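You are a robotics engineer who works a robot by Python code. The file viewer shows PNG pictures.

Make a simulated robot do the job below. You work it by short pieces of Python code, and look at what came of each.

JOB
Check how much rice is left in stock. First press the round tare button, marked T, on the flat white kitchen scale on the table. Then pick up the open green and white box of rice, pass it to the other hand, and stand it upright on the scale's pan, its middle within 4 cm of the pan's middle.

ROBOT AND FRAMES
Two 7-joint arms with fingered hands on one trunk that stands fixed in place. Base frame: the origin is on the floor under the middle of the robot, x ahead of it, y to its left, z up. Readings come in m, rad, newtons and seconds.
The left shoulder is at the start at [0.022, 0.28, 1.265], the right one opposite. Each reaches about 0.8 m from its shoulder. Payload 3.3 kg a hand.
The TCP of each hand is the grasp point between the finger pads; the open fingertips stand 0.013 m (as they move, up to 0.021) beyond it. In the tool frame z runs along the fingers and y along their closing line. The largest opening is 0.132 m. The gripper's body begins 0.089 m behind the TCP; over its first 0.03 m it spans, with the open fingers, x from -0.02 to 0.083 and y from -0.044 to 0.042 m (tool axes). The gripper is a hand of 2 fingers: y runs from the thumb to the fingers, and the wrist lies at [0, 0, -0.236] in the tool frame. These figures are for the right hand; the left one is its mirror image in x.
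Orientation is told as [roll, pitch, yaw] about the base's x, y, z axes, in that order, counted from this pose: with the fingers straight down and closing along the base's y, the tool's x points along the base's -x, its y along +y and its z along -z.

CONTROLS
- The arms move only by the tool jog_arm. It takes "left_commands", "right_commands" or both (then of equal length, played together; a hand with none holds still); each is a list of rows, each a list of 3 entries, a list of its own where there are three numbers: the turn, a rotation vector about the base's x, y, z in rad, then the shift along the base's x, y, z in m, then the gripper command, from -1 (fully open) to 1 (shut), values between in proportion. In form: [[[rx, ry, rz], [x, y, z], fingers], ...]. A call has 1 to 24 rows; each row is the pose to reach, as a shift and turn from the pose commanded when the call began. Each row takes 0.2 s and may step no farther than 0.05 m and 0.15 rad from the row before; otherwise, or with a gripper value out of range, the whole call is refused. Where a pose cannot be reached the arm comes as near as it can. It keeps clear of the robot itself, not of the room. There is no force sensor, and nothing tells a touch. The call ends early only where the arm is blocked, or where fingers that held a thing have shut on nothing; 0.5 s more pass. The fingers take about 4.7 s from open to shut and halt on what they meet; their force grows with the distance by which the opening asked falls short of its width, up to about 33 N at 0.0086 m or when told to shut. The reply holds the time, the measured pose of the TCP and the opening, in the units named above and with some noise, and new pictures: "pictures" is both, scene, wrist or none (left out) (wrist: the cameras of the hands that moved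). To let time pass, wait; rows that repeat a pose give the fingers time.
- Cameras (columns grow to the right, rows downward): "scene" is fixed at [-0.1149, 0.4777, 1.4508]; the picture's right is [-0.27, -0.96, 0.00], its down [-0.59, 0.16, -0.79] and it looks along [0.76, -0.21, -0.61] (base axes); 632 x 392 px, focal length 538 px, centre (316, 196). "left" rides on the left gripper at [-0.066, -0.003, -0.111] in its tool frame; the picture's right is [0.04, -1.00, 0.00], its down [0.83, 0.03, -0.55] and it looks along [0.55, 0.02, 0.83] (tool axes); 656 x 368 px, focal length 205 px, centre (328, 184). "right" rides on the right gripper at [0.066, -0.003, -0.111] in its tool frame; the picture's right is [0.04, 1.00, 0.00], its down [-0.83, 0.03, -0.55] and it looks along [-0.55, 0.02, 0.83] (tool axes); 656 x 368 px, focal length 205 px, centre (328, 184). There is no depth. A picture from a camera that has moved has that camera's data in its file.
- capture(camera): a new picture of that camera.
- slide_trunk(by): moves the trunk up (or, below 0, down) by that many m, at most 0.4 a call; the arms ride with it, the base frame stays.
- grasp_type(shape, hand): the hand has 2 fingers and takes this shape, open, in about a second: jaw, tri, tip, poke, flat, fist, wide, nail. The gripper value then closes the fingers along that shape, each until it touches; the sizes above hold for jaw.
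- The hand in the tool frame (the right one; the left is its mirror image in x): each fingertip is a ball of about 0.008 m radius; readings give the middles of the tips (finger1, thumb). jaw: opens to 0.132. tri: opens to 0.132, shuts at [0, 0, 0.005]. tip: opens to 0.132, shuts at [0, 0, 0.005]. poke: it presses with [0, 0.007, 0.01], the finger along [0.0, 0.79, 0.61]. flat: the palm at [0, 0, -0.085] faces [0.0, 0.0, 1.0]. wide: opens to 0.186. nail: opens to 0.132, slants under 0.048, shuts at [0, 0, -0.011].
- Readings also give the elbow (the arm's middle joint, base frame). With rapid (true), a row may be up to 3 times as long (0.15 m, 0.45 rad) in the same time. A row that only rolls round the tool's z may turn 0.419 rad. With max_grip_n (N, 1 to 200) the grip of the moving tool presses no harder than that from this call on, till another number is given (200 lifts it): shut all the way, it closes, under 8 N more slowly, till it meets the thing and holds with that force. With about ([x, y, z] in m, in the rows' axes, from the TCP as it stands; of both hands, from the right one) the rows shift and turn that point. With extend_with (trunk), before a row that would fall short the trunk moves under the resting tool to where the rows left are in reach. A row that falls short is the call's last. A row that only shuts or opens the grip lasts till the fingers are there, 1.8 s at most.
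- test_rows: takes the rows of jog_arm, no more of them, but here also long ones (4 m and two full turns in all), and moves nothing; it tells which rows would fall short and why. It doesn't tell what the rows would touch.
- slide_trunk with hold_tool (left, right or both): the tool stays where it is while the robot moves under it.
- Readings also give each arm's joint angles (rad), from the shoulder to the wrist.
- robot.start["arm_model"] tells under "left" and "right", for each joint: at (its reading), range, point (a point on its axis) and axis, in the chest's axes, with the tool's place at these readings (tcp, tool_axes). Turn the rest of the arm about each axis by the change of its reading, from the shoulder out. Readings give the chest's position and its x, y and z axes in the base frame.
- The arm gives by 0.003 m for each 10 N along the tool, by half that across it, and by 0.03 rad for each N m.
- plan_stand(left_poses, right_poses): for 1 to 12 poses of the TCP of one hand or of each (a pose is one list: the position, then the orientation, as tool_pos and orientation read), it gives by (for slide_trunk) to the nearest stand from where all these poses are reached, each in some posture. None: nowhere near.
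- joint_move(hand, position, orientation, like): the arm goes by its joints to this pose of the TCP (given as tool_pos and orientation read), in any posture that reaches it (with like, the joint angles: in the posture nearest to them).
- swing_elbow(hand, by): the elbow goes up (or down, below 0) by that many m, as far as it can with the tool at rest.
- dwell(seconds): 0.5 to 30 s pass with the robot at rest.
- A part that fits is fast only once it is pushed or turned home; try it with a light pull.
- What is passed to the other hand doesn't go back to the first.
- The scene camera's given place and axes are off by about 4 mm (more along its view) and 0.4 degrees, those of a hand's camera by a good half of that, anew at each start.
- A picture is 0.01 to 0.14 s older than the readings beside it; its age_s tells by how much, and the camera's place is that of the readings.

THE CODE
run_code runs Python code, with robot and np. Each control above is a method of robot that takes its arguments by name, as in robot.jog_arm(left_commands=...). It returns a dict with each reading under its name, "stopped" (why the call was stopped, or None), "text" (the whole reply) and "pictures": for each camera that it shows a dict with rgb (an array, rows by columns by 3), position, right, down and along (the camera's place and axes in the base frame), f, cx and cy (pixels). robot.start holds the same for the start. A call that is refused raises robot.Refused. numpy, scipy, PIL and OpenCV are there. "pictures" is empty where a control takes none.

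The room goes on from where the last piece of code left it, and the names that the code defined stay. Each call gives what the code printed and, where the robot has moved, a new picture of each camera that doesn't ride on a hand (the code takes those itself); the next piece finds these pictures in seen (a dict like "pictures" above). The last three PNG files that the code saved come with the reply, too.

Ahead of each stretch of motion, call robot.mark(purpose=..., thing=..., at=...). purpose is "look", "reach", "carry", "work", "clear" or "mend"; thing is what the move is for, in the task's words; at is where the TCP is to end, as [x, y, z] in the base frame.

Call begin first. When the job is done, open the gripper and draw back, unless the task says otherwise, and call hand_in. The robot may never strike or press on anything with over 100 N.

Request:
begin()

```text
The code runs in /workdir/runs/start0.
time: 0.0
left_tool_pos: [0.3234, 0.4784, 1.0035]
left_orientation: [-0.003, 0.002, 0.001]
left_gripper_width: 0.1318
left_shape: jaw
left_fingertips: [[0.0002, 0.0739, 0.0052], [0.0004, -0.0754, 0.0057]]
left_joint angles: [1.805, -0.117, 1.646, 1.852, 1.463, 0.197, -1.737]
left_elbow: [0.3072, 0.2717, 1.3274]
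right_tool_pos: [0.2823, 0.0357, 1.0841]
right_orientation: [-0.001, 0.001, 0.001]
right_gripper_width: 0.1318
right_shape: jaw
right_fingertips: [[0.0002, 0.0739, 0.0053], [-0.0014, -0.0742, 0.0051]]
right_joint angles: [2.065, -0.276, -1.56, 1.525, -1.463, 0.466, 1.831]
right_elbow: [0.2651, -0.1761, 1.3902]
trunk travel left (down, up): [-0.546, 0.215]
chest position: [0.0063, 0.0023, 1.2645]
chest axes: [[0.9999, 0.0004, -0.0148], [-0.0004, 1.0, -0.0018], [0.0148, 0.0018, 0.9999]]
at 0 s; pictures: scene
```

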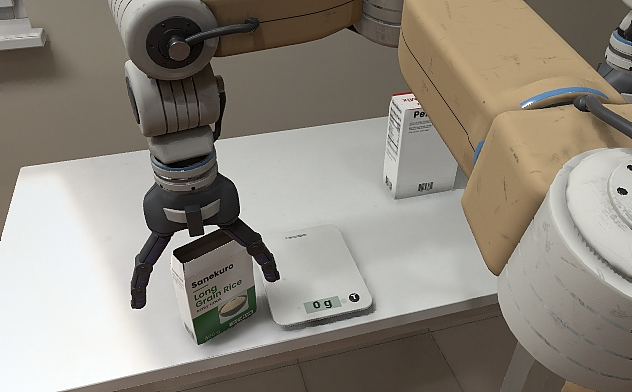

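```python
from PIL import Image
import json
print(robot.start.keys())
print(robot.start["arm_model"])
P={}
for c in ["scene","left","right"]:
    r=robot.capture(camera=c)
    p=r["pictures"][c]; P[c]=p
    print(c,{k:v for k,v in p.items() if k!="rgb"})
    im=Image.fromarray(p["rgb"]); im.resize((im.width*2,im.height*2),Image.LANCZOS).save(f"{c}0.png")
print(r["text"])
```

```text
dict_keys(['stopped', 'text', 'time', 'left_tool_pos', 'left_orientation', 'left_gripper_width', 'left_shape', 'left_fingertips', 'left_joint angles', 'left_elbow', 'right_tool_pos', 'right_orientation', 'right_gripper_width', 'right_shape', 'right_fingertips', 'right_joint angles', 'right_elbow', 'trunk travel left (down, up)', 'chest position', 'chest axes', 'pictures', 'arm_model'])
{'left': {'at': [1.80502, -0.11694, 1.64567, 1.85127, 1.46189, 0.19722, -1.73678], 'range': [[-1.15192, 2.96706], [-0.40143, 2.56563], [-2.56563, 2.56563], [0.03491, 2.51327], [-1.46608, 1.46608], [-2.00713, 2.00713], [-3.00197, 3.00197]], 'point': [[0.0154, 0.2119, 0.0013], [0.0154, 0.2779, 0.0014], [0.0997, 0.2677, 0.0218], [0.3002, 0.2719, 0.0683], [0.2994, 0.4714, 0.0532], [0.3142, 0.4738, -0.016], [0.3152, 0.474, -0.071]], 'axis': [[0.0, -1.0, -0.0018], [-0.2356, -0.0018, 0.9718], [-0.9652, 0.117, -0.2338], [-0.2265, 0.0726, 0.9713], [-0.9637, -0.1617, -0.2126], [-0.1654, 0.9862, -0.0004], [-0.0169, -0.0024, 0.9999]], 'slides': [False, False, False, False, False, False, False], 'tcp': [0.3182, 0.4744, -0.2523], 'tool_axes': [[-0.9999, -0.0002, -0.0169], [-0.0002, 1.0, 0.0024], [0.0169, 0.0024, -0.9999]]}, 'right': {'at': [2.06542, -0.27646, -1.55963, 1.52629, -1.46189, 0.46618, 1.83102], 'range': [[-1.15192, 2.96706], [-0.40143, 2.56563], [-2.56563, 2.56563], [0.03491, 2.51327], [-1.46608, 1.46608], [-2.00713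, 2.00713], [-3.00197, 3.00197]], 'point': [[0.0154, -0.2164, 0.0005], [0.0154, -0.2825, 0.0004], [0.0892, -0.2587, 0.0406], [0.2545, -0.176, 0.1311], [0.2377, 0.0232, 0.1248], [0.2695, 0.0316, 0.0621], [0.2705, 0.0317, 0.0071]], 'axis': [[0.0, -1.0, -0.0018], [0.478, 0.0016, -0.8784], [0.845, 0.2722, 0.4603], [-0.4752, -0.0124, 0.8798], [0.8551, 0.2291, 0.4651], [-0.2577, 0.9662, -0.002], [0.0175, 0.0026, -0.9998]], 'slides': [False, False, False, False, False, False, False], 'tcp': [0.2737, 0.0322, -0.1742], 'tool_axes': [[-0.9998, -0.0004, -0.0175], [-0.0005, 1.0, 0.0025], [0.0175, 0.0026, -0.9998]]}}
scene {'position': array([-0.1149,  0.4777,  1.4508]), 'right': array([-0.2686, -0.9632,  0.    ]), 'down': array([-0.5867,  0.1636, -0.7931]), 'along': array([ 0.7639, -0.213 , -0.6091]), 'f': 538.5, 'cx': 316.0, 'cy': 196.0, 'age_s': 0.045}
left {'position': array([0.3909, 0.4744, 1.1142]), 'right': array([-3.890e-02, -9.993e-01,  2.000e-04]), 'down': array([-0.8312,  0.0325,  0.5549]), 'along': array([-0.5545,  0.0214, -0.8319]), 'f': 205.4, 'cx': 328.0, 'cy': 184.0, 'age_s': 0.029}
right {'position': array([0.2168, 0.0332, 1.1959]), 'right': array([-0.0424,  0.9991,  0.002 ]), 'down': array([0.8331, 0.0342, 0.552 ]), 'along': array([ 0.5515,  0.0251, -0.8338]), 'f': 205.4, 'cx': 328.0, 'cy': 184.0, 'age_s': 0.04}
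taken
at 0 s; pictures: scene0.png, left0.png, right0.png
```

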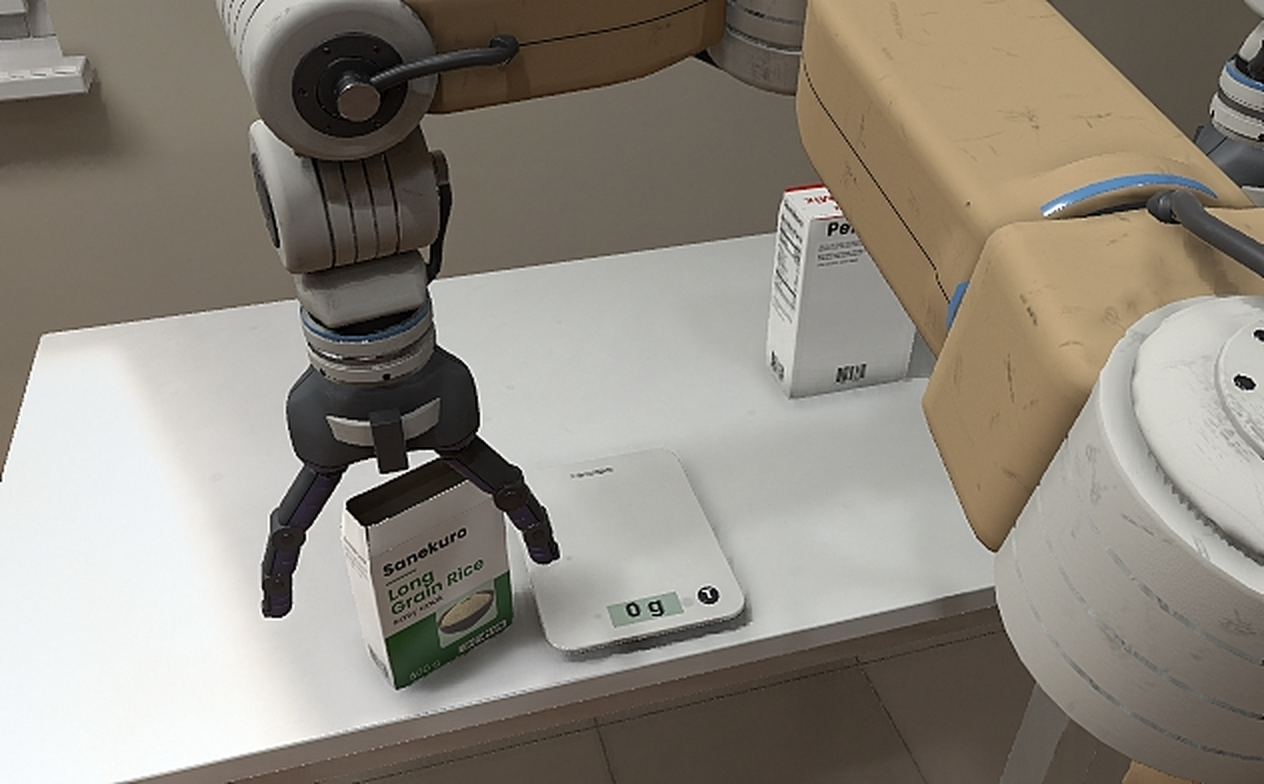

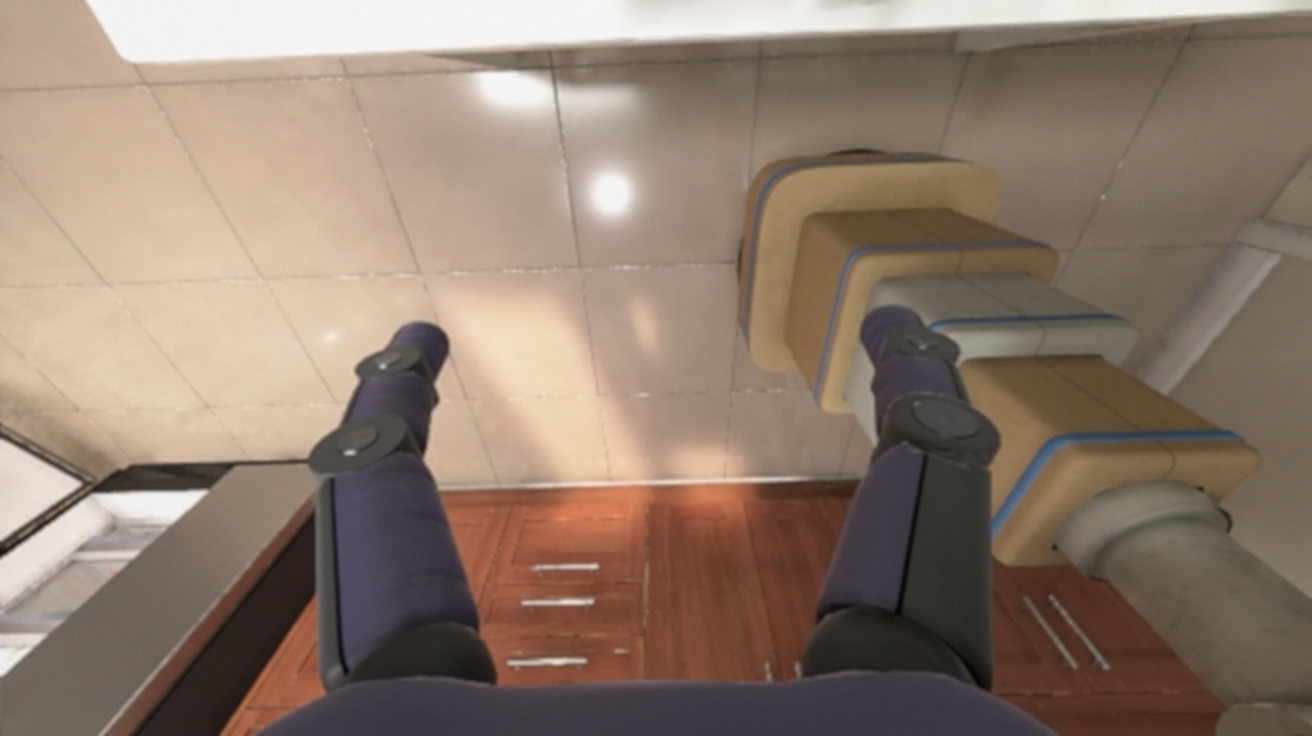

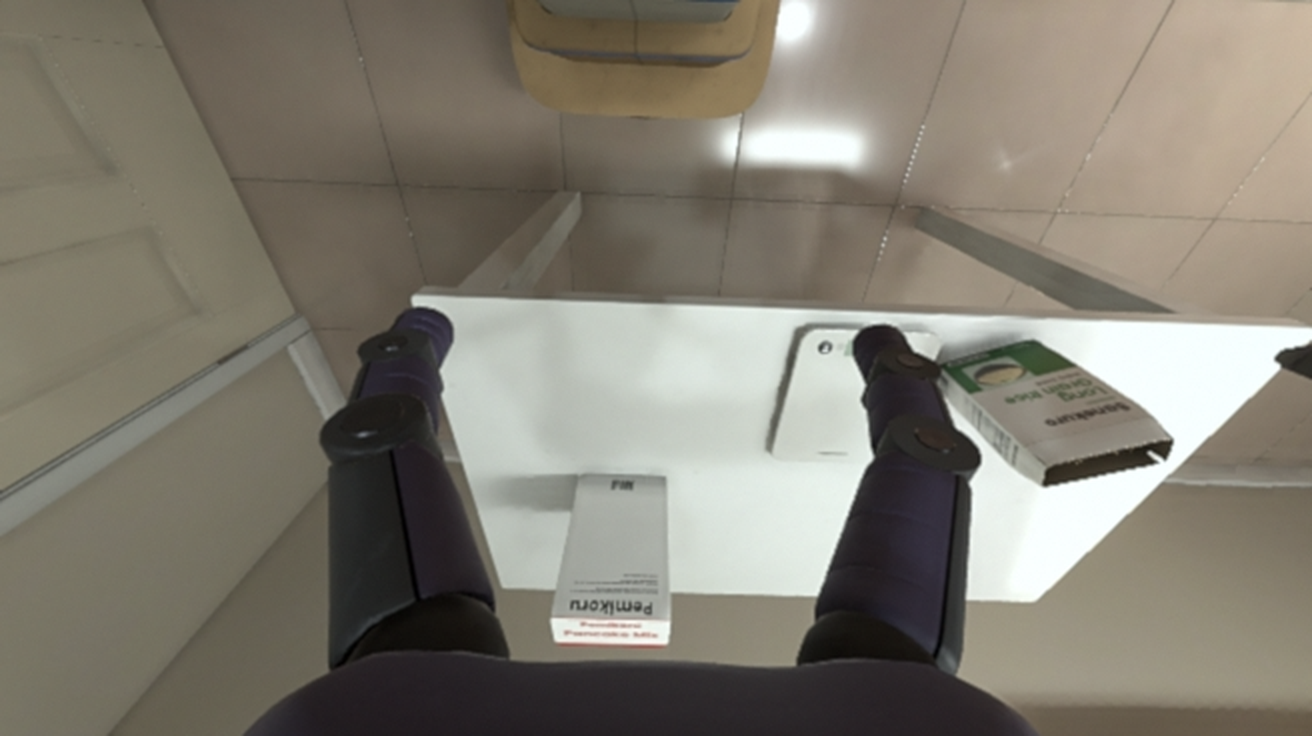

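```python
from PIL import ImageDraw
def crop(p,box,s,name,step=10):
    im=Image.fromarray(p["rgb"]).crop(box); im=im.resize((im.width*s,im.height*s),Image.BICUBIC)
    d=ImageDraw.Draw(im)
    for x in range((box[0]//step+1)*step,box[2],step):
        X=(x-box[0]+0.5)*s; d.line([(X,0),(X,8)],fill=(255,0,0)); d.text((X+2,8),str(x),fill=(255,0,0))
    for y in range((box[1]//step+1)*step,box[3],step):
        Y=(y-box[1]+0.5)*s; d.line([(0,Y),(8,Y)],fill=(255,0,0)); d.text((10,Y-4),str(y),fill=(255,0,0))
    im.save(name)
crop(P["scene"],(160,215,280,355),8,"a.png")
crop(P["scene"],(255,215,385,340),8,"b.png")
crop(P["right"],(375,150,600,255),6,"c.png")
```

```text
at 0 s; pictures: a.png, b.png, c.png
```

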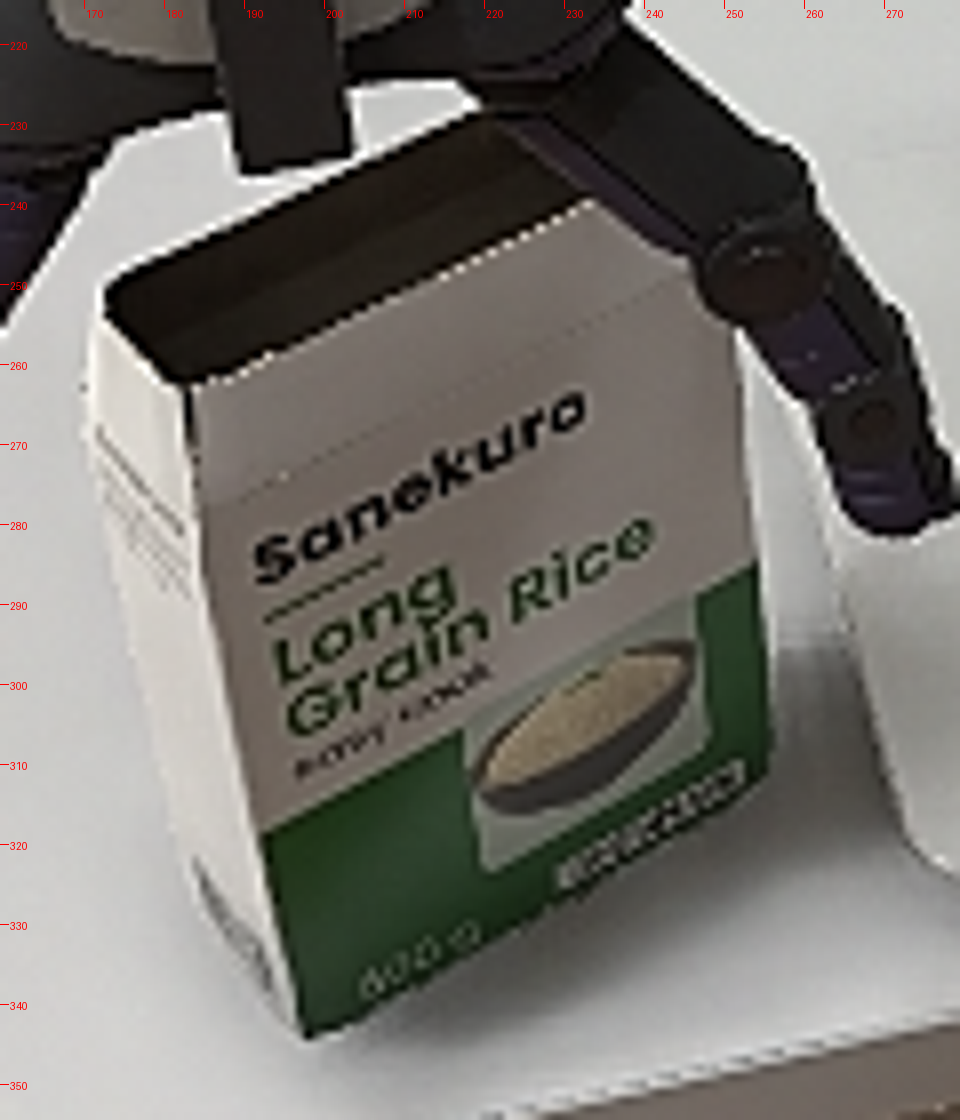

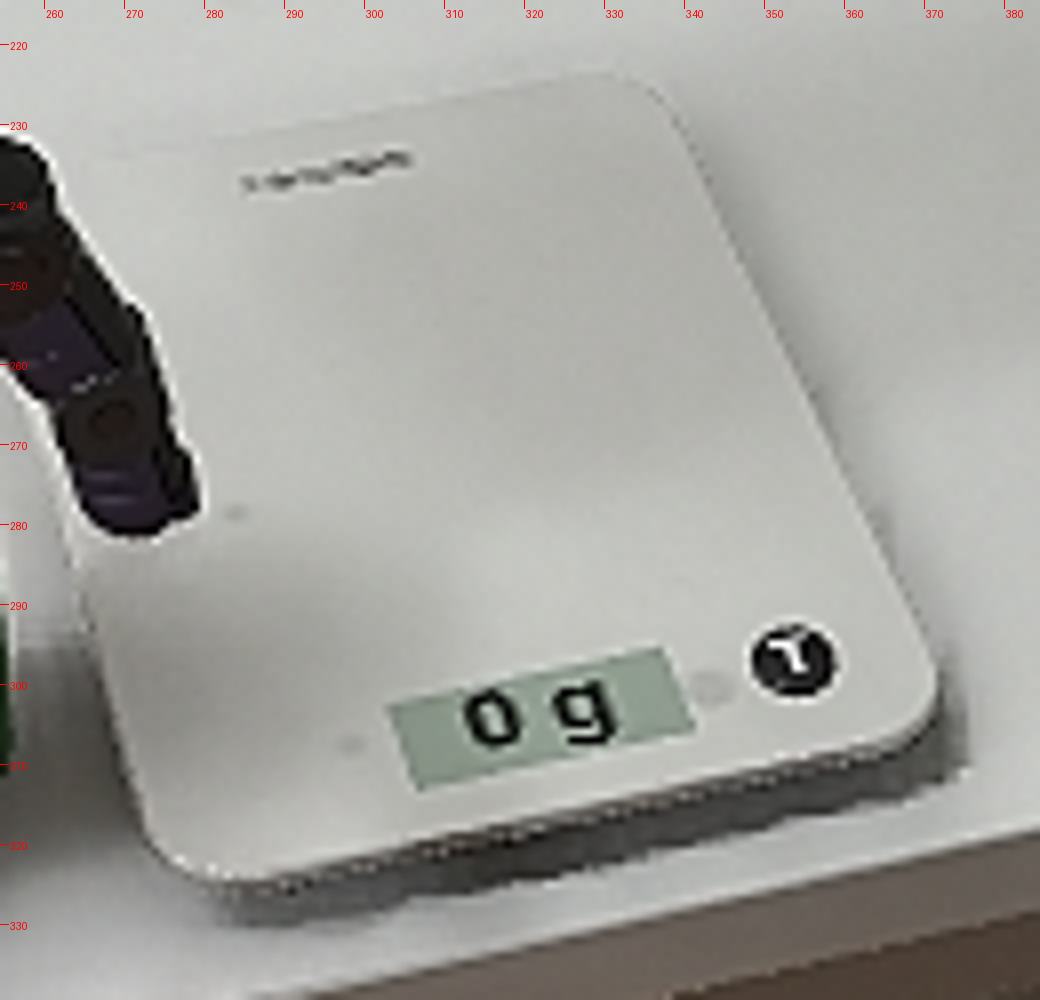

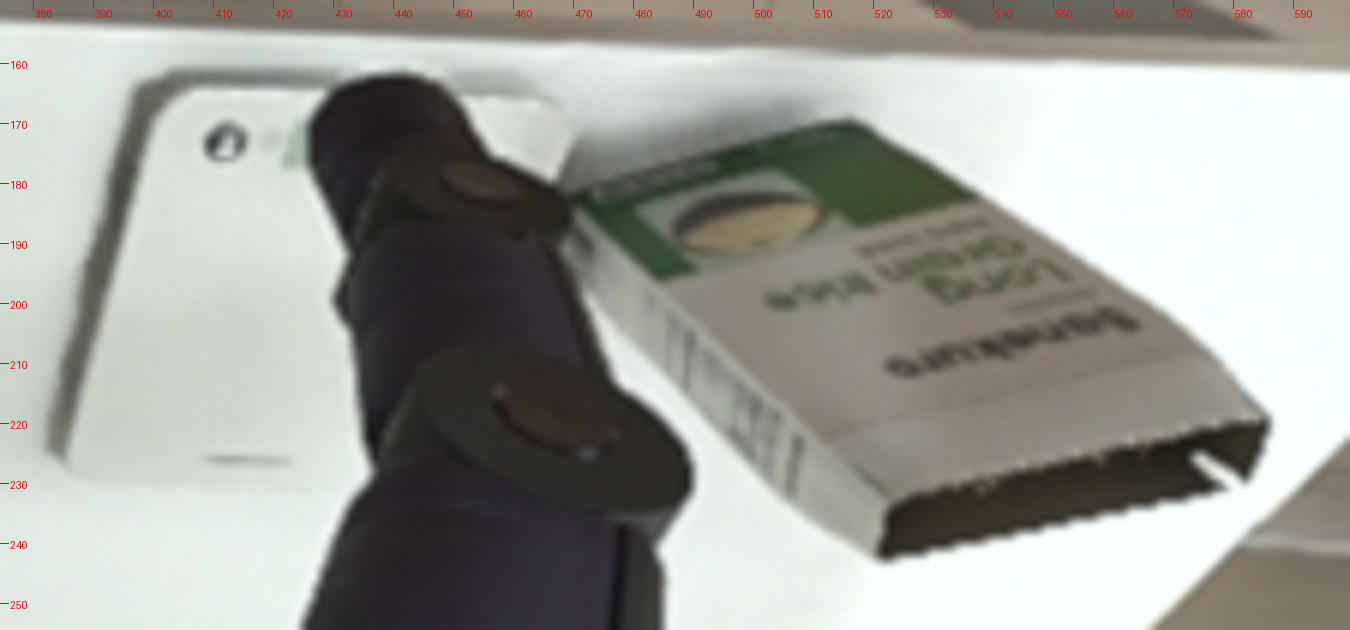

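```python
def ray(p,uv):
    d=p["along"]+p["right"]*(uv[0]+0.5-p["cx"])/p["f"]+p["down"]*(uv[1]+0.5-p["cy"])/p["f"]
    return np.array(p["position"]),d/np.linalg.norm(d)
def tri(*obs):
    A=np.zeros((3,3));b=np.zeros(3);R=[ray(*o) for o in obs]
    for o,d in R:
        M=np.eye(3)-np.outer(d,d);A+=M;b+=M@o
    x=np.linalg.solve(A,b)
    return x,[round(float(np.linalg.norm(np.cross(x-o,d))),4) for o,d in R]
def onz(p,uv,z):
    o,d=ray(p,uv);return o+d*(z-o[2])/d[2]
def proj(p,x):
    v=np.array(x)-p["position"];z=v@p["along"]
    return np.array([p["cx"]+p["f"]*(v@p["right"])/z-0.5,p["cy"]+p["f"]*(v@p["down"])/z-0.5])
np.set_printoptions(precision=4,suppress=True)
S,Rr=P["scene"],P["right"]
for n,a,b in [("T",(353.7,297),(412,173.2)),("box FL bottom",(197.5,344.3),(516.5,169.3)),("box FR bottom",(256,311),(469.5,182)),
 ("green L",(192,318.7),(537.5,182.5)),("green R",(254,284.5),(484,196.3)),("fold L",(185,278.5),(576,208)),("flap top L",(183.5,262.8),(586,219.3)),("logo",(295.5,236),(416,226)),
 ("disp corner",(341.3,305.7),(422.6,169.4)),("disp c2",(337.3,295.2),(421.3,177.3)),("pancake bot",(395,198.5),(332.5,238)),("table far left",(21,167),(518,300))]:
    print(n,*tri((S,a),(Rr,b)))
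```

```text
T [0.4624 0.2507 0.7631] [0.0018, 0.0018]
box FL bottom [0.4478 0.5149 0.749 ] [0.0024, 0.0024]
box FR bottom [0.4897 0.4137 0.7491] [0.0025, 0.0025]
green L [0.4476 0.5148 0.8104] [0.0019, 0.0019]
green R [0.4903 0.4122 0.811 ] [0.0016, 0.0016]
fold L [0.4474 0.5126 0.8975] [0.0025, 0.0025]
flap top L [0.4536 0.5105 0.9217] [0.0024, 0.0024]
logo [0.6356 0.3086 0.7661] [0.0023, 0.0023]
disp corner [0.4529 0.2756 0.7593] [0.0017, 0.0017]
disp c2 [0.4726 0.2764 0.7641] [0.0017, 0.0017]
pancake bot [0.715  0.071  0.7483] [0.0028, 0.0028]
table far left [1.046  0.8529 0.7555] [0.0032, 0.0032]
at 0 s; pictures: none, as the robot has not moved
```

```python
for z in (0.763,0.767):
  print(z)
  for n,uv in [("T",(353.7,297)),("Tl",(348.3,297)),("Tr",(359,297)),("front a",(290,324)),("front b",(360,307.5)),("right a",(369,290)),("right b",(342,234)),("far a",(325,224)),("far b",(280,231.3)),("left a",(271,314)),("left b",(264.5,288))]:
    print(n,onz(S,uv,z))
  for n,uv in [("T",(412,173.2)),("front a",(410,164)),("front b",(460,165.3)),("right a",(398.5,173)),("right b",(386,220)),("far a",(400,230)),("left",(469.5,173))]:
    print("  R",n,onz(Rr,uv,z))
print("box BL bottom",onz(S,(184.5,328),0.749), "fold back L",onz(S,(170.3,263),0.8975),"fold back R", onz(Rr,(507,234),0.8975),"fold FR",onz(Rr,(511.5,222.5),.8975), onz(S,(247,248),.8975))
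print("flap", onz(Rr,(522,232.5),.922),onz(Rr,(521,243),.922),onz(Rr,(579,231),.922),onz(S,(173,250),.922))
print("table edge",onz(S,(225,353),.749),onz(S,(380,318),.749),onz(Rr,(207,147.5),.749),onz(Rr,(600,161),.749))
print("pancake",onz(Rr,(290,237.5),.749),tri((S,(402.5,111)),(Rr,(334.5,310))))
```

```text
0.763
T [0.4602 0.2506 0.763 ]
Tl [0.4626 0.2593 0.763 ]
Tr [0.4578 0.242  0.763 ]
front a [0.4336 0.3671 0.763 ]
front b [0.4357 0.2479 0.763 ]
right a [0.4681 0.2203 0.763 ]
right b [0.6173 0.2208 0.763 ]
far a [0.6543 0.2439 0.763 ]
far b [0.6568 0.3336 0.763 ]
left a [0.4617 0.3922 0.763 ]
left b [0.5205 0.3913 0.763 ]
  R T [0.4644 0.2517 0.763 ]
  R front a [0.4394 0.2401 0.763 ]
  R front b [0.438  0.3606 0.763 ]
  R right a [0.4652 0.2185 0.763 ]
  R right b [0.6216 0.2191 0.763 ]
  R far a [0.6601 0.2689 0.763 ]
  R left [0.458  0.3924 0.763 ]
0.767
T [0.4568 0.2519 0.767 ]
Tl [0.4593 0.2606 0.767 ]
Tr [0.4544 0.2434 0.767 ]
front a [0.4304 0.3678 0.767 ]
front b [0.4325 0.2493 0.767 ]
right a [0.4647 0.2218 0.767 ]
right b [0.613  0.2223 0.767 ]
far a [0.6498 0.2452 0.767 ]
far b [0.6524 0.3345 0.767 ]
left a [0.4584 0.3927 0.767 ]
left b [0.5168 0.3918 0.767 ]
  R T [0.4621 0.2497 0.767 ]
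  R front a [0.4374 0.2382 0.767 ]
  R front b [0.4359 0.3576 0.767 ]
  R right a [0.4629 0.2168 0.767 ]
  R right b [0.6179 0.2174 0.767 ]
  R far a [0.656  0.2667 0.767 ]
  R left [0.4558 0.3891 0.767 ]
box BL bottom [0.4827 0.5314 0.749 ] fold back L [0.4808 0.5302 0.8975] fold back R [0.525  0.4217 0.8975] fold FR [0.4924 0.4134 0.8975] [0.4823 0.4176 0.8975]
flap [0.4946 0.4163 0.922 ] [0.5237 0.4311 0.922 ] [0.4862 0.5222 0.922 ] [0.48   0.5225 0.922 ]
table edge [0.417 0.475 0.749] [0.4169 0.2189 0.749 ] [ 0.4232 -0.2388  0.749 ] [0.4193 0.7083 0.749 ]
pancake [ 0.7216 -0.063   0.749 ] (array([0.7207, 0.0722, 0.9573]), [0.0043, 0.0043])
at 0 s; pictures: none, as the robot has not moved
```

```python
from scipy.spatial.transform import Rotation as Rot
R0=np.diag([-1.,1,-1])
def R_of(o): return Rot.from_euler("xyz",o).as_matrix()@R0
def o_of(R): return Rot.from_matrix(R@R0.T).as_euler("xyz")
def Rzy(z,y):
    z=np.array(z,float);z/=np.linalg.norm(z);y=np.array(y,float);y-=z*(y@z);y/=np.linalg.norm(y)
    return np.column_stack([np.cross(y,z),y,z])
def Rhp(head,pitch,s=1):
    # fingers point along heading (deg), pitched down by pitch (deg); closing line horizontal
    h,p=np.radians([head,pitch])
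    return Rzy([np.cos(h)*np.cos(p),np.sin(h)*np.cos(p),-np.sin(p)],s*np.array([-np.sin(h),np.cos(h),0]))
def pose(p,R): return [float(v) for v in list(p)+list(o_of(R))]
for head in (30,50,70,90):
  for pitch in (0,20,45,70):
    for s in (1,-1):
      try:
        r=robot.plan_stand(right_poses=[pose([0.546,0.306,0.87],Rhp(head,pitch,s))])
        print(head,pitch,s,r["text"][:200].replace("\n"," | "))
      except Exception as e: print(head,pitch,s,"ERR",e)
```

```text
code5:18: UserWarning: Gimbal lock detected. Setting third angle to zero since it is not possible to uniquely determine all angles.
  r=robot.plan_stand(right_poses=[pose([0.546,0.306,0.87],Rhp(head,pitch,s))])
30 0 1 by: None
30 0 -1 by: None
30 20 1 by: None
30 20 -1 by: None
30 45 1 by: None
30 45 -1 by: None
30 70 1 by: None
30 70 -1 by: None
50 0 1 by: None
50 0 -1 by: None
50 20 1 by: None
50 20 -1 by: None
50 45 1 by: None
50 45 -1 by: None
50 70 1 by: None
50 70 -1 by: None
70 0 1 by: None
70 0 -1 by: None
70 20 1 by: None
70 20 -1 by: None
70 45 1 by: None
70 45 -1 by: None
70 70 1 by: None
70 70 -1 by: None
90 0 1 by: None
90 0 -1 by: None
90 20 1 by: None
90 20 -1 by: None
90 45 1 by: None
90 45 -1 by: None
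90 70 1 by: None
90 70 -1 by: None
at 0 s; pictures: scene
```

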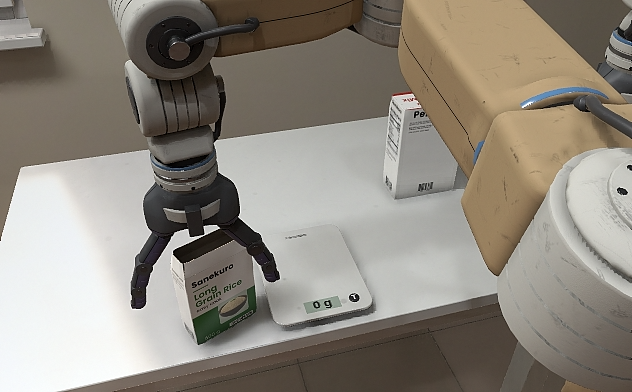

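```python
import warnings; warnings.filterwarnings("ignore")
import time
t=time.time()
print(robot.plan_stand(right_poses=[[0.2823,0.0357,1.0841,0,0,0]]))
print(time.time()-t)
for p in [(0.45,0.15,0.87),(0.48,0.2,0.87),(0.5,0.24,0.87),(0.51,0.26,0.87),(0.525,0.28,0.87)]:
  for head,pitch in [(47,5),(47,25),(47,45)]:
    out=[]
    for s in (1,-1):
        r=robot.plan_stand(right_poses=[pose(p,Rhp(head,pitch,s))]); out.append(r["text"][:150].replace("\n"," | "))
    print(p,head,pitch,out)
```

```text
{'stopped': None, 'text': 'by: -0.1', 'by': -0.1, 'pictures': {}}
0.11509966850280762
(0.45, 0.15, 0.87) 47 5 ['by: -0.2', 'by: -0.2']
(0.45, 0.15, 0.87) 47 25 ['by: -0.1', 'by: -0.1']
(0.45, 0.15, 0.87) 47 45 ['by: -0.1', 'by: -0.1']
(0.48, 0.2, 0.87) 47 5 ['by: -0.2', 'by: -0.2']
(0.48, 0.2, 0.87) 47 25 ['by: -0.2', 'by: -0.2']
(0.48, 0.2, 0.87) 47 45 ['by: None', 'by: None']
(0.5, 0.24, 0.87) 47 5 ['by: -0.4', 'by: -0.4']
(0.5, 0.24, 0.87) 47 25 ['by: -0.3', 'by: -0.3']
(0.5, 0.24, 0.87) 47 45 ['by: None', 'by: None']
(0.51, 0.26, 0.87) 47 5 ['by: -0.4', 'by: -0.4']
(0.51, 0.26, 0.87) 47 25 ['by: None', 'by: None']
(0.51, 0.26, 0.87) 47 45 ['by: None', 'by: None']
(0.525, 0.28, 0.87) 47 5 ['by: None', 'by: None']
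(0.525, 0.28, 0.87) 47 25 ['by: None', 'by: None']
(0.525, 0.28, 0.87) 47 45 ['by: None', 'by: None']
at 0 s; pictures: scene
```

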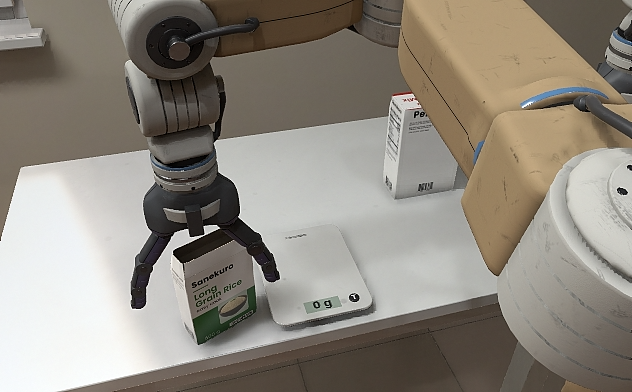

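```python
from scipy.optimize import least_squares
AM=robot.start["arm_model"]
C0=np.array(robot.start["chest position"]);CA0=np.array(robot.start["chest axes"]).T
def fk(h,q,C=C0,CA=CA0,pts=False):
    m=AM[h];R=np.eye(3);t=np.zeros(3);PP=[]
    for i in range(7):
        a=np.array(m["axis"][i]);a=a/np.linalg.norm(a);p=np.array(m["point"][i])
        PP.append(C+CA@(R@p+t))
        th=q[i]-m["at"][i];K=np.array([[0,-a[2],a[1]],[a[2],0,-a[0]],[-a[1],a[0],0]])
        Ri=np.eye(3)+np.sin(th)*K+(1-np.cos(th))*K@K
        t=R@(p-Ri@p)+t;R=R@Ri
    x=C+CA@(R@np.array(m["tcp"])+t);Rt=CA@R@np.array(m["tool_axes"]).T
    return (x,Rt,np.array(PP)) if pts else (x,Rt)
def ik(h,p,R,q0,C=C0,CA=CA0,w=0.002,margin=0.02,mid=0.0):
    rg=np.array(AM[h]["range"]);lo,hi=rg[:,0]+margin,rg[:,1]-margin
    q0=np.clip(q0,lo+1e-4,hi-1e-4)
    def f(q):
        x,Rt=fk(h,q,C,CA)
        return np.r_[x-p,0.2*Rot.from_matrix(Rt@R.T).as_rotvec(),w*(q-q0),mid*((q-rg.mean(1))/(rg[:,1]-rg[:,0])*2)**3]
    s=least_squares(f,q0,bounds=(lo,hi),max_nfev=60)
    return s.x,np.linalg.norm(s.fun[:3]),np.linalg.norm(s.fun[3:6])/0.2
qL0=np.array(robot.start["left_joint angles"]);qR0=np.array(robot.start["right_joint angles"])
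print(fk("left",qL0),fk("right",qR0))
print(Rhp(60,10,1))
for dz in (-0.25,-0.3,-0.35,-0.4):
  for back in (0.02,0.03,0.04,0.05):
    o=[]
    for head,pitch in ((55,12),(62,12),(70,12)):
      p=np.array([0.546,0.306,0.843])-back*np.array([np.cos(np.radians(62)),np.sin(np.radians(62)),0])
      q,e,er=ik("right",p,Rhp(head,pitch,1),np.array([1.5,-0.35,-1.56,0.7,0,0,1.5]),C0+[0,0,dz])
      o.append((round(e,4),round(er,3)))
      if head==62:qq=q
    print(dz,back,o,qq)
```

```text
(array([0.3205, 0.4759, 1.0066]), array([[-1.    , -0.0007,  0.0024],
       [-0.0008,  1.    , -0.0009],
       [-0.0024, -0.0009, -1.0001]])) (array([0.2779, 0.034 , 1.0862]), array([[-1.    ,  0.0013,  0.0028],
       [ 0.0014,  1.    ,  0.0004],
       [-0.0028,  0.0003, -1.    ]]))
[[-0.0868 -0.866   0.4924]
 [-0.1504  0.5     0.8529]
 [-0.9848  0.     -0.1736]]
-0.25 0.02 [(np.float64(0.0121), np.float64(0.008)), (np.float64(0.0123), np.float64(0.008)), (np.float64(0.0177), np.float64(0.032))] [ 1.3034 -0.3814 -1.5939  0.6771 -0.0539 -0.0169 -0.227 ]
-0.25 0.03 [(np.float64(0.0024), np.float64(0.002)), (np.float64(0.0027), np.float64(0.002)), (np.float64(0.0091), np.float64(0.018))] [ 1.3193 -0.3814 -1.6414  0.6698 -0.0368 -0.0018 -0.1765]
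-0.25 0.04 [(np.float64(0.0001), np.float64(0.0)), (np.float64(0.0001), np.float64(0.0)), (np.float64(0.0011), np.float64(0.002))] [ 1.4874 -0.3814 -2.0989  0.7488  0.1741 -0.0651  0.3115]
-0.25 0.05 [(np.float64(0.0), np.float64(0.0)), (np.float64(0.0), np.float64(0.0)), (np.float64(0.0), np.float64(0.0))] [ 1.5876 -0.3814 -2.3035  0.8441  0.2718 -0.1535  0.5211]
-0.3 0.02 [(np.float64(0.0063), np.float64(0.007)), (np.float64(0.006), np.float64(0.006)), (np.float64(0.0115), np.float64(0.022))] [ 1.4362 -0.3814 -1.6079  0.7098 -0.1107 -0.0309 -0.0975]
-0.3 0.03 [(np.float64(0.0002), np.float64(0.0)), (np.float64(0.0001), np.float64(0.0)), (np.float64(0.0031), np.float64(0.006))] [ 1.571  -0.3814 -1.9525  0.7583  0.0462 -0.0368  0.2781]
-0.3 0.04 [(np.float64(0.0), np.float64(0.0)), (np.float64(0.0), np.float64(0.0)), (np.float64(0.0), np.float64(0.0))] [ 1.6929 -0.3814 -2.2101  0.8577  0.1771 -0.1111  0.5529]
-0.3 0.05 [(np.float64(0.0), np.float64(0.0)), (np.float64(0.0), np.float64(0.0)), (np.float64(0.0), np.float64(0.0))] [ 1.7475 -0.3596 -2.2768  0.9489  0.2197 -0.1673  0.6177]
-0.35 0.02 [(np.float64(0.0042), np.float64(0.007)), (np.float64(0.0035), np.float64(0.005)), (np.float64(0.0086), np.float64(0.018))] [ 1.5765 -0.3814 -1.6259  0.7296 -0.1666 -0.0236  0.0416]
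-0.35 0.03 [(np.float64(0.0001), np.float64(0.0)), (np.float64(0.0001), np.float64(0.0)), (np.float64(0.0007), np.float64(0.002))] [ 1.7467 -0.3814 -2.0335  0.8126  0.037  -0.0326  0.4872]
-0.35 0.04 [(np.float64(0.0), np.float64(0.0)), (np.float64(0.0), np.float64(0.0)), (np.float64(0.0), np.float64(0.0))] [ 1.8445 -0.3754 -2.2134  0.9092  0.1405 -0.0934  0.6799]
-0.35 0.05 [(np.float64(0.0), np.float64(0.0)), (np.float64(0.0), np.float64(0.0)), (np.float64(0.0), np.float64(0.0))] [ 1.8667 -0.3321 -2.2013  0.9994  0.1439 -0.1345  0.6639]
-0.4 0.02 [(np.float64(0.0051), np.float64(0.011)), (np.float64(0.0041), np.float64(0.008)), (np.float64(0.0088), np.float64(0.021))] [ 1.7101 -0.3814 -1.6329  0.7317 -0.2192  0.0051  0.1632]
-0.4 0.03 [(np.float64(0.0001), np.float64(0.0)), (np.float64(0.0), np.float64(0.0)), (np.float64(0.0009), np.float64(0.002))] [ 1.8694 -0.3814 -2.0129  0.8107 -0.0159  0.018   0.5794]
-0.4 0.04 [(np.float64(0.0), np.float64(0.0)), (np.float64(0.0), np.float64(0.0)), (np.float64(0.0), np.float64(0.0))] [ 1.9499 -0.3614 -2.149   0.9113  0.0721 -0.0324  0.7279]
-0.4 0.05 [(np.float64(0.0), np.float64(0.0)), (np.float64(0.0), np.float64(0.0)), (np.float64(0.0), np.float64(0.0))] [ 1.9697 -0.3159 -2.1338  1.0014  0.071  -0.0731  0.7127]
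at 0 s; pictures: none, as the robot has not moved
```

```python
for back in (0.02,0.03,0.035,0.04,0.045,0.05,0.06):
  o=[]
  for head,pitch in ((55,5),(62,0),(62,5),(62,12),(62,20),(70,5)):
      p=np.array([0.546,0.306,0.843])-back*np.array([np.cos(np.radians(62)),np.sin(np.radians(62)),0])
      o.append([robot.plan_stand(right_poses=[pose(p,Rhp(head,pitch,s))])["by"] for s in (1,-1)])
  print(back,o)
```

```text
0.02 [[-0.4, None], [-0.5, -0.4], [-0.5, -0.4], [-0.4, -0.4], [None, None], [-0.5, -0.5]]
0.03 [[-0.4, -0.3], [-0.5, -0.5], [-0.5, -0.5], [-0.4, -0.4], [-0.3, None], [-0.5, -0.5]]
0.035 [[-0.4, -0.4], [-0.5, -0.5], [-0.5, -0.5], [-0.4, -0.4], [-0.3, -0.5], [-0.5, -0.5]]
0.04 [[-0.4, -0.4], [-0.5, -0.5], [-0.5, -0.5], [-0.4, -0.4], [-0.4, -0.4], [-0.5, -0.5]]
0.045 [[-0.4, -0.4], [-0.5, -0.5], [-0.5, -0.5], [-0.4, -0.4], [-0.4, -0.4], [-0.5, -0.5]]
0.05 [[-0.4, -0.4], [-0.5, -0.5], [-0.5, -0.5], [-0.4, -0.4], [-0.4, -0.4], [-0.5, -0.5]]
0.06 [[-0.4, -0.4], [-0.5, -0.5], [-0.5, -0.5], [-0.4, -0.4], [-0.4, -0.4], [-0.5, -0.5]]
at 0 s; pictures: scene
```

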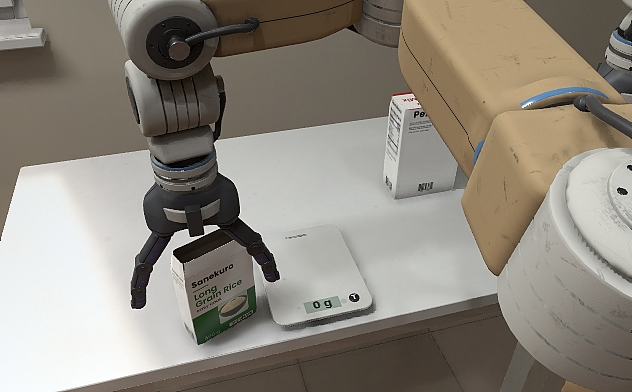

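```python
for back in (0.015,0.01,0.005,0.0,-0.01):
  o=[]
  for head,pitch in ((58,8),(62,0),(62,5),(62,12),(62,16)):
      p=np.array([0.546,0.306,0.843])-back*np.array([np.cos(np.radians(62)),np.sin(np.radians(62)),0])
      o.append([robot.plan_stand(right_poses=[pose(p,Rhp(head,pitch,s))])["by"] for s in (1,-1)])
  print(back,o)
def bestik(h,p,R,dz,n=12,seed=0,mid=0.002):
    rg=np.array(AM[h]["range"]);rng=np.random.default_rng(seed);out=[]
    for i in range(n):
        q0=(qL0 if h=="left" else qR0) if i==0 else rng.uniform(rg[:,0],rg[:,1])
        q,e,er=ik(h,p,R,q0,C0+[0,0,dz],w=0,mid=mid)
        mg=np.minimum(q-rg[:,0],rg[:,1]-q).min()
        if e<0.002 and er<0.01: out.append((round(mg,2),q))
    out.sort(key=lambda a:-a[0]);return out
for dz in (-0.25,-0.35):
  for pitch in (90,75,60,45):
    for s in (1,-1):
      o=bestik("left",np.array([0.4875,0.4716,0.865]),Rhp(-67.7,pitch,s),dz,n=5)
      print(dz,pitch,s,o[:1])
```

```text
0.015 [[-0.4, None], [-0.4, -0.4], [-0.4, -0.4], [None, None], [None, None]]
0.01 [[None, None], [-0.4, None], [-0.4, None], [None, None], [None, None]]
0.005 [[None, None], [None, None], [None, None], [None, None], [None, None]]
0.0 [[None, None], [None, None], [None, None], [None, None], [None, None]]
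-0.01 [[None, None], [None, None], [None, None], [None, None], [None, None]]
-0.25 90 1 [(np.float64(0.02), array([ 2.149 ,  0.3126,  2.5444,  0.7831,  1.0455,  1.1699, -2.3247]))]
-0.25 90 -1 [(np.float64(0.02), array([2.1592, 0.3053, 2.5456, 0.8079, 1.0126, 1.1655, 0.7851]))]
-0.25 75 1 [(np.float64(0.02), array([ 1.6931,  0.6294, -2.5456,  0.0549,  1.3239,  1.983 , -1.9887]))]
-0.25 75 -1 [(np.float64(0.02), array([ 1.6931,  0.6296, -2.5456,  0.0549,  1.3237,  1.9831,  1.1524]))]
-0.25 60 1 [(np.float64(0.16), array([-0.9201,  2.4013,  0.3424,  0.8731, -0.658 ,  1.2699,  2.4827]))]
-0.25 60 -1 [(np.float64(0.17), array([-0.8428,  2.397 ,  0.115 ,  0.9837, -0.1257,  1.2628, -0.243 ]))]
-0.25 45 1 [(np.float64(0.2), array([ 1.6576,  0.8955, -2.3696,  0.3332,  1.0373,  1.6793, -2.4102]))]
-0.25 45 -1 [(np.float64(0.17), array([ 1.6705,  0.9001, -2.3934,  0.3495,  1.0324,  1.664 ,  0.7238]))]
-0.35 90 1 []
-0.35 90 -1 []
-0.35 75 1 []
-0.35 75 -1 [(np.float64(0.02), array([-0.9265,  2.5456,  0.017 ,  0.4901,  0.8269,  1.6963,  0.7268]))]
-0.35 60 1 [(np.float64(0.04), array([-0.803 ,  2.5236,  0.1471,  0.6947, -0.467 ,  1.5707,  2.6878]))]
-0.35 60 -1 [(np.float64(0.12), array([-0.7767,  2.4459,  0.0567,  0.7492,  0.2807,  1.5443,  0.1885]))]
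-0.35 45 1 [(np.float64(0.21), array([-0.8753,  2.3545,  0.3633,  0.6464, -0.4519,  1.613 ,  2.6734]))]
-0.35 45 -1 [(np.float64(0.28), array([-0.8423,  2.2837,  0.3124,  0.7311,  0.058 ,  1.5694, -0.021 ]))]
at 0 s; pictures: scene
```

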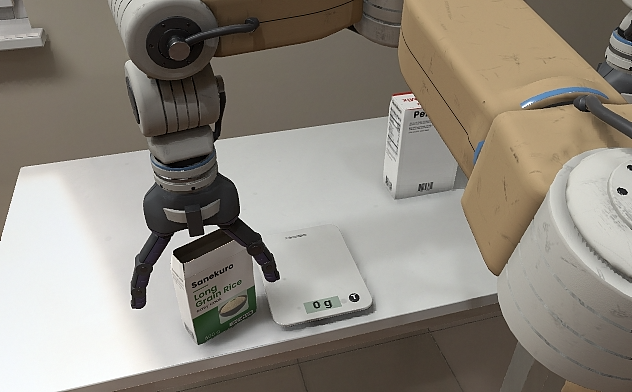

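```python
from scipy.spatial.transform import Slerp
from scipy.interpolate import CubicSpline
def Ryaw(d): return R_of([0,0,np.radians(d)])
cmd={h:[np.array(robot.start[h+"_tool_pos"]),R_of(robot.start[h+"_orientation"])] for h in ("left","right")}
def bez(ctrl,n,ease=True):
    ctrl=np.array(ctrl,float);ts=np.linspace(0,1,400)
    def ev(t):
        c=ctrl.copy()
        while len(c)>1:c=c[:-1]*(1-t)+c[1:]*t
        return c[0]
    pts=np.array([ev(t) for t in ts]);s=np.r_[0,np.cumsum(np.linalg.norm(np.diff(pts,axis=0),axis=1))]
    u=prof(n) if ease else np.arange(1,n+1)/n
    return np.array([np.interp(u*s[-1],s,pts[:,k]) for k in range(3)]).T
def prof(n):
    t=(np.arange(n)+.5)/n;v=np.minimum(1,np.minimum(t,1-t)/0.25);return np.cumsum(v)/v.sum()
def slerp(Ra,Rb,u):
    rv=Rot.from_matrix(Rb@Ra.T).as_rotvec();return [Rot.from_rotvec(rv*x).as_matrix()@Ra for x in u]
def rows(h,ps,Rs,gs):
    p0,Ra=cmd[h]
    if np.isscalar(gs):gs=[gs]*len(ps)
    if isinstance(Rs,np.ndarray) and Rs.ndim==2:Rs=[Rs]*len(ps)
    return [[Rot.from_matrix(R@Ra.T).as_rotvec().tolist(),(np.array(p)-p0).tolist(),float(g)] for p,R,g in zip(ps,Rs,gs)]
Lw=[([0.42,0.32,0.95],-45),([0.461,0.251,0.81],-67.7),([0.461,0.251,0.772],-67.7),([0.461,0.27,0.95],-67.7),([0.4875,0.4716,0.96],-67.7),([0.4875,0.4716,0.865],-67.7),([0.4875,0.4716,0.93],-67.7),([0.47,0.3,0.94],-90),([0.46,0.12,0.936],-110)]
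print(robot.test_rows(left_commands=rows("left",[w[0] for w in Lw],[Ryaw(w[1]) for w in Lw],-1))["text"])
Rg=Rhp(70,13,1)
Rw=[([0.36,-0.03,0.98],slerp(cmd["right"][1],Rg,[0.6])[0]),([0.42,0.01,0.92],Rg),([0.453,0.10,0.90],Rg)]
print(robot.test_rows(right_commands=rows("right",[w[0] for w in Rw],[w[1] for w in Rw],-1))["text"])
q=qL0
for p,y in Lw:
    q,e,er=ik("left",np.array(p),Ryaw(y),q,mid=0.003);print(p,q,round(e,4),round(er,3),fk("left",q,pts=True)[2][3])
q=qR0
for p,R in Rw:
    q,e,er=ik("right",np.array(p),R,q,mid=0.003);print(p,q,round(e,4),round(er,3),fk("right",q,pts=True)[2][3])
```

```text
left hand would fall short: row 4, 9 (row 4: the arm would meet the robot's body; short by 0.066 m and 0.0 rad; another posture of the arm reaches the last pose; with extend_with the robot looks for a place from which the rows are in reach)
left fingertips at the last pose, as now bent (base frame): [[0.53, 0.093, 0.933], [0.39, 0.144, 0.932]]
every row is in reach
right fingertips at the last pose, as now bent (base frame): [[0.383, 0.129, 0.9], [0.522, 0.078, 0.9]]
[0.42, 0.32, 0.95] [ 1.9529 -0.3814  2.2765  1.6385  0.9902  0.3067 -2.0101] 0.0001 0.001 [0.2877 0.192  1.349 ]
[0.461, 0.251, 0.81] [ 1.5041 -0.3814  2.2414  1.0631  0.9078  0.252  -1.976 ] 0.0001 0.0 [0.298  0.1926 1.226 ]
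[0.461, 0.251, 0.772] [ 1.3422 -0.3396  2.0968  0.8516  0.9557  0.1993 -1.8193] 0.0001 0.0 [0.293  0.2065 1.1842]
[0.461, 0.27, 0.95] [ 1.9498 -0.3814  2.4073  1.4072  0.9308  0.4422 -2.2074] 0.0001 0.001 [0.288  0.1896 1.3453]
[0.4875, 0.4716, 0.96] [ 1.7876  0.2338  2.3156  0.786   1.0948  0.6865 -2.2959] 0.0001 0.001 [0.2981 0.3681 1.3033]
[0.4875, 0.4716, 0.865] [ 1.5113  0.3217  2.457   0.5141  0.9819  0.678  -2.2631] 0.0002 0.001 [0.29   0.3895 1.2242]
[0.4875, 0.4716, 0.93] [ 1.6801  0.2572  2.2783  0.6644  1.1444  0.6219 -2.2074] 0.0 0.0 [0.2982 0.3753 1.274 ]
[0.47, 0.3, 0.94] [ 1.8159 -0.3442  2.1876  1.2766  1.1126  0.3617 -2.5189] 0.0001 0.001 [0.2997 0.2039 1.3146]
[0.46, 0.12, 0.936] [ 1.5833 -0.3814  2.1651  0.3258  1.4461  0.5793 -1.8785] 0.0122 0.076 [0.3007 0.1938 1.2497]
[0.36, -0.03, 0.98] [ 1.3259  0.6033 -1.6463  2.2645 -0.6923 -0.735   0.5623] 0.0001 0.001 [ 0.2688 -0.422   1.1984]
[0.42, 0.01, 0.92] [ 0.863   0.5721 -1.6281  1.5545  0.1083  0.1766 -0.6583] 0.0 0.0 [ 0.2166 -0.414   1.0927]
[0.453, 0.1, 0.9] [ 0.8339  0.2249 -1.5371  1.1694  0.0294  0.2167 -0.6949] 0.0 0.0 [ 0.2352 -0.3174  1.0685]
at 0 s; pictures: scene
```

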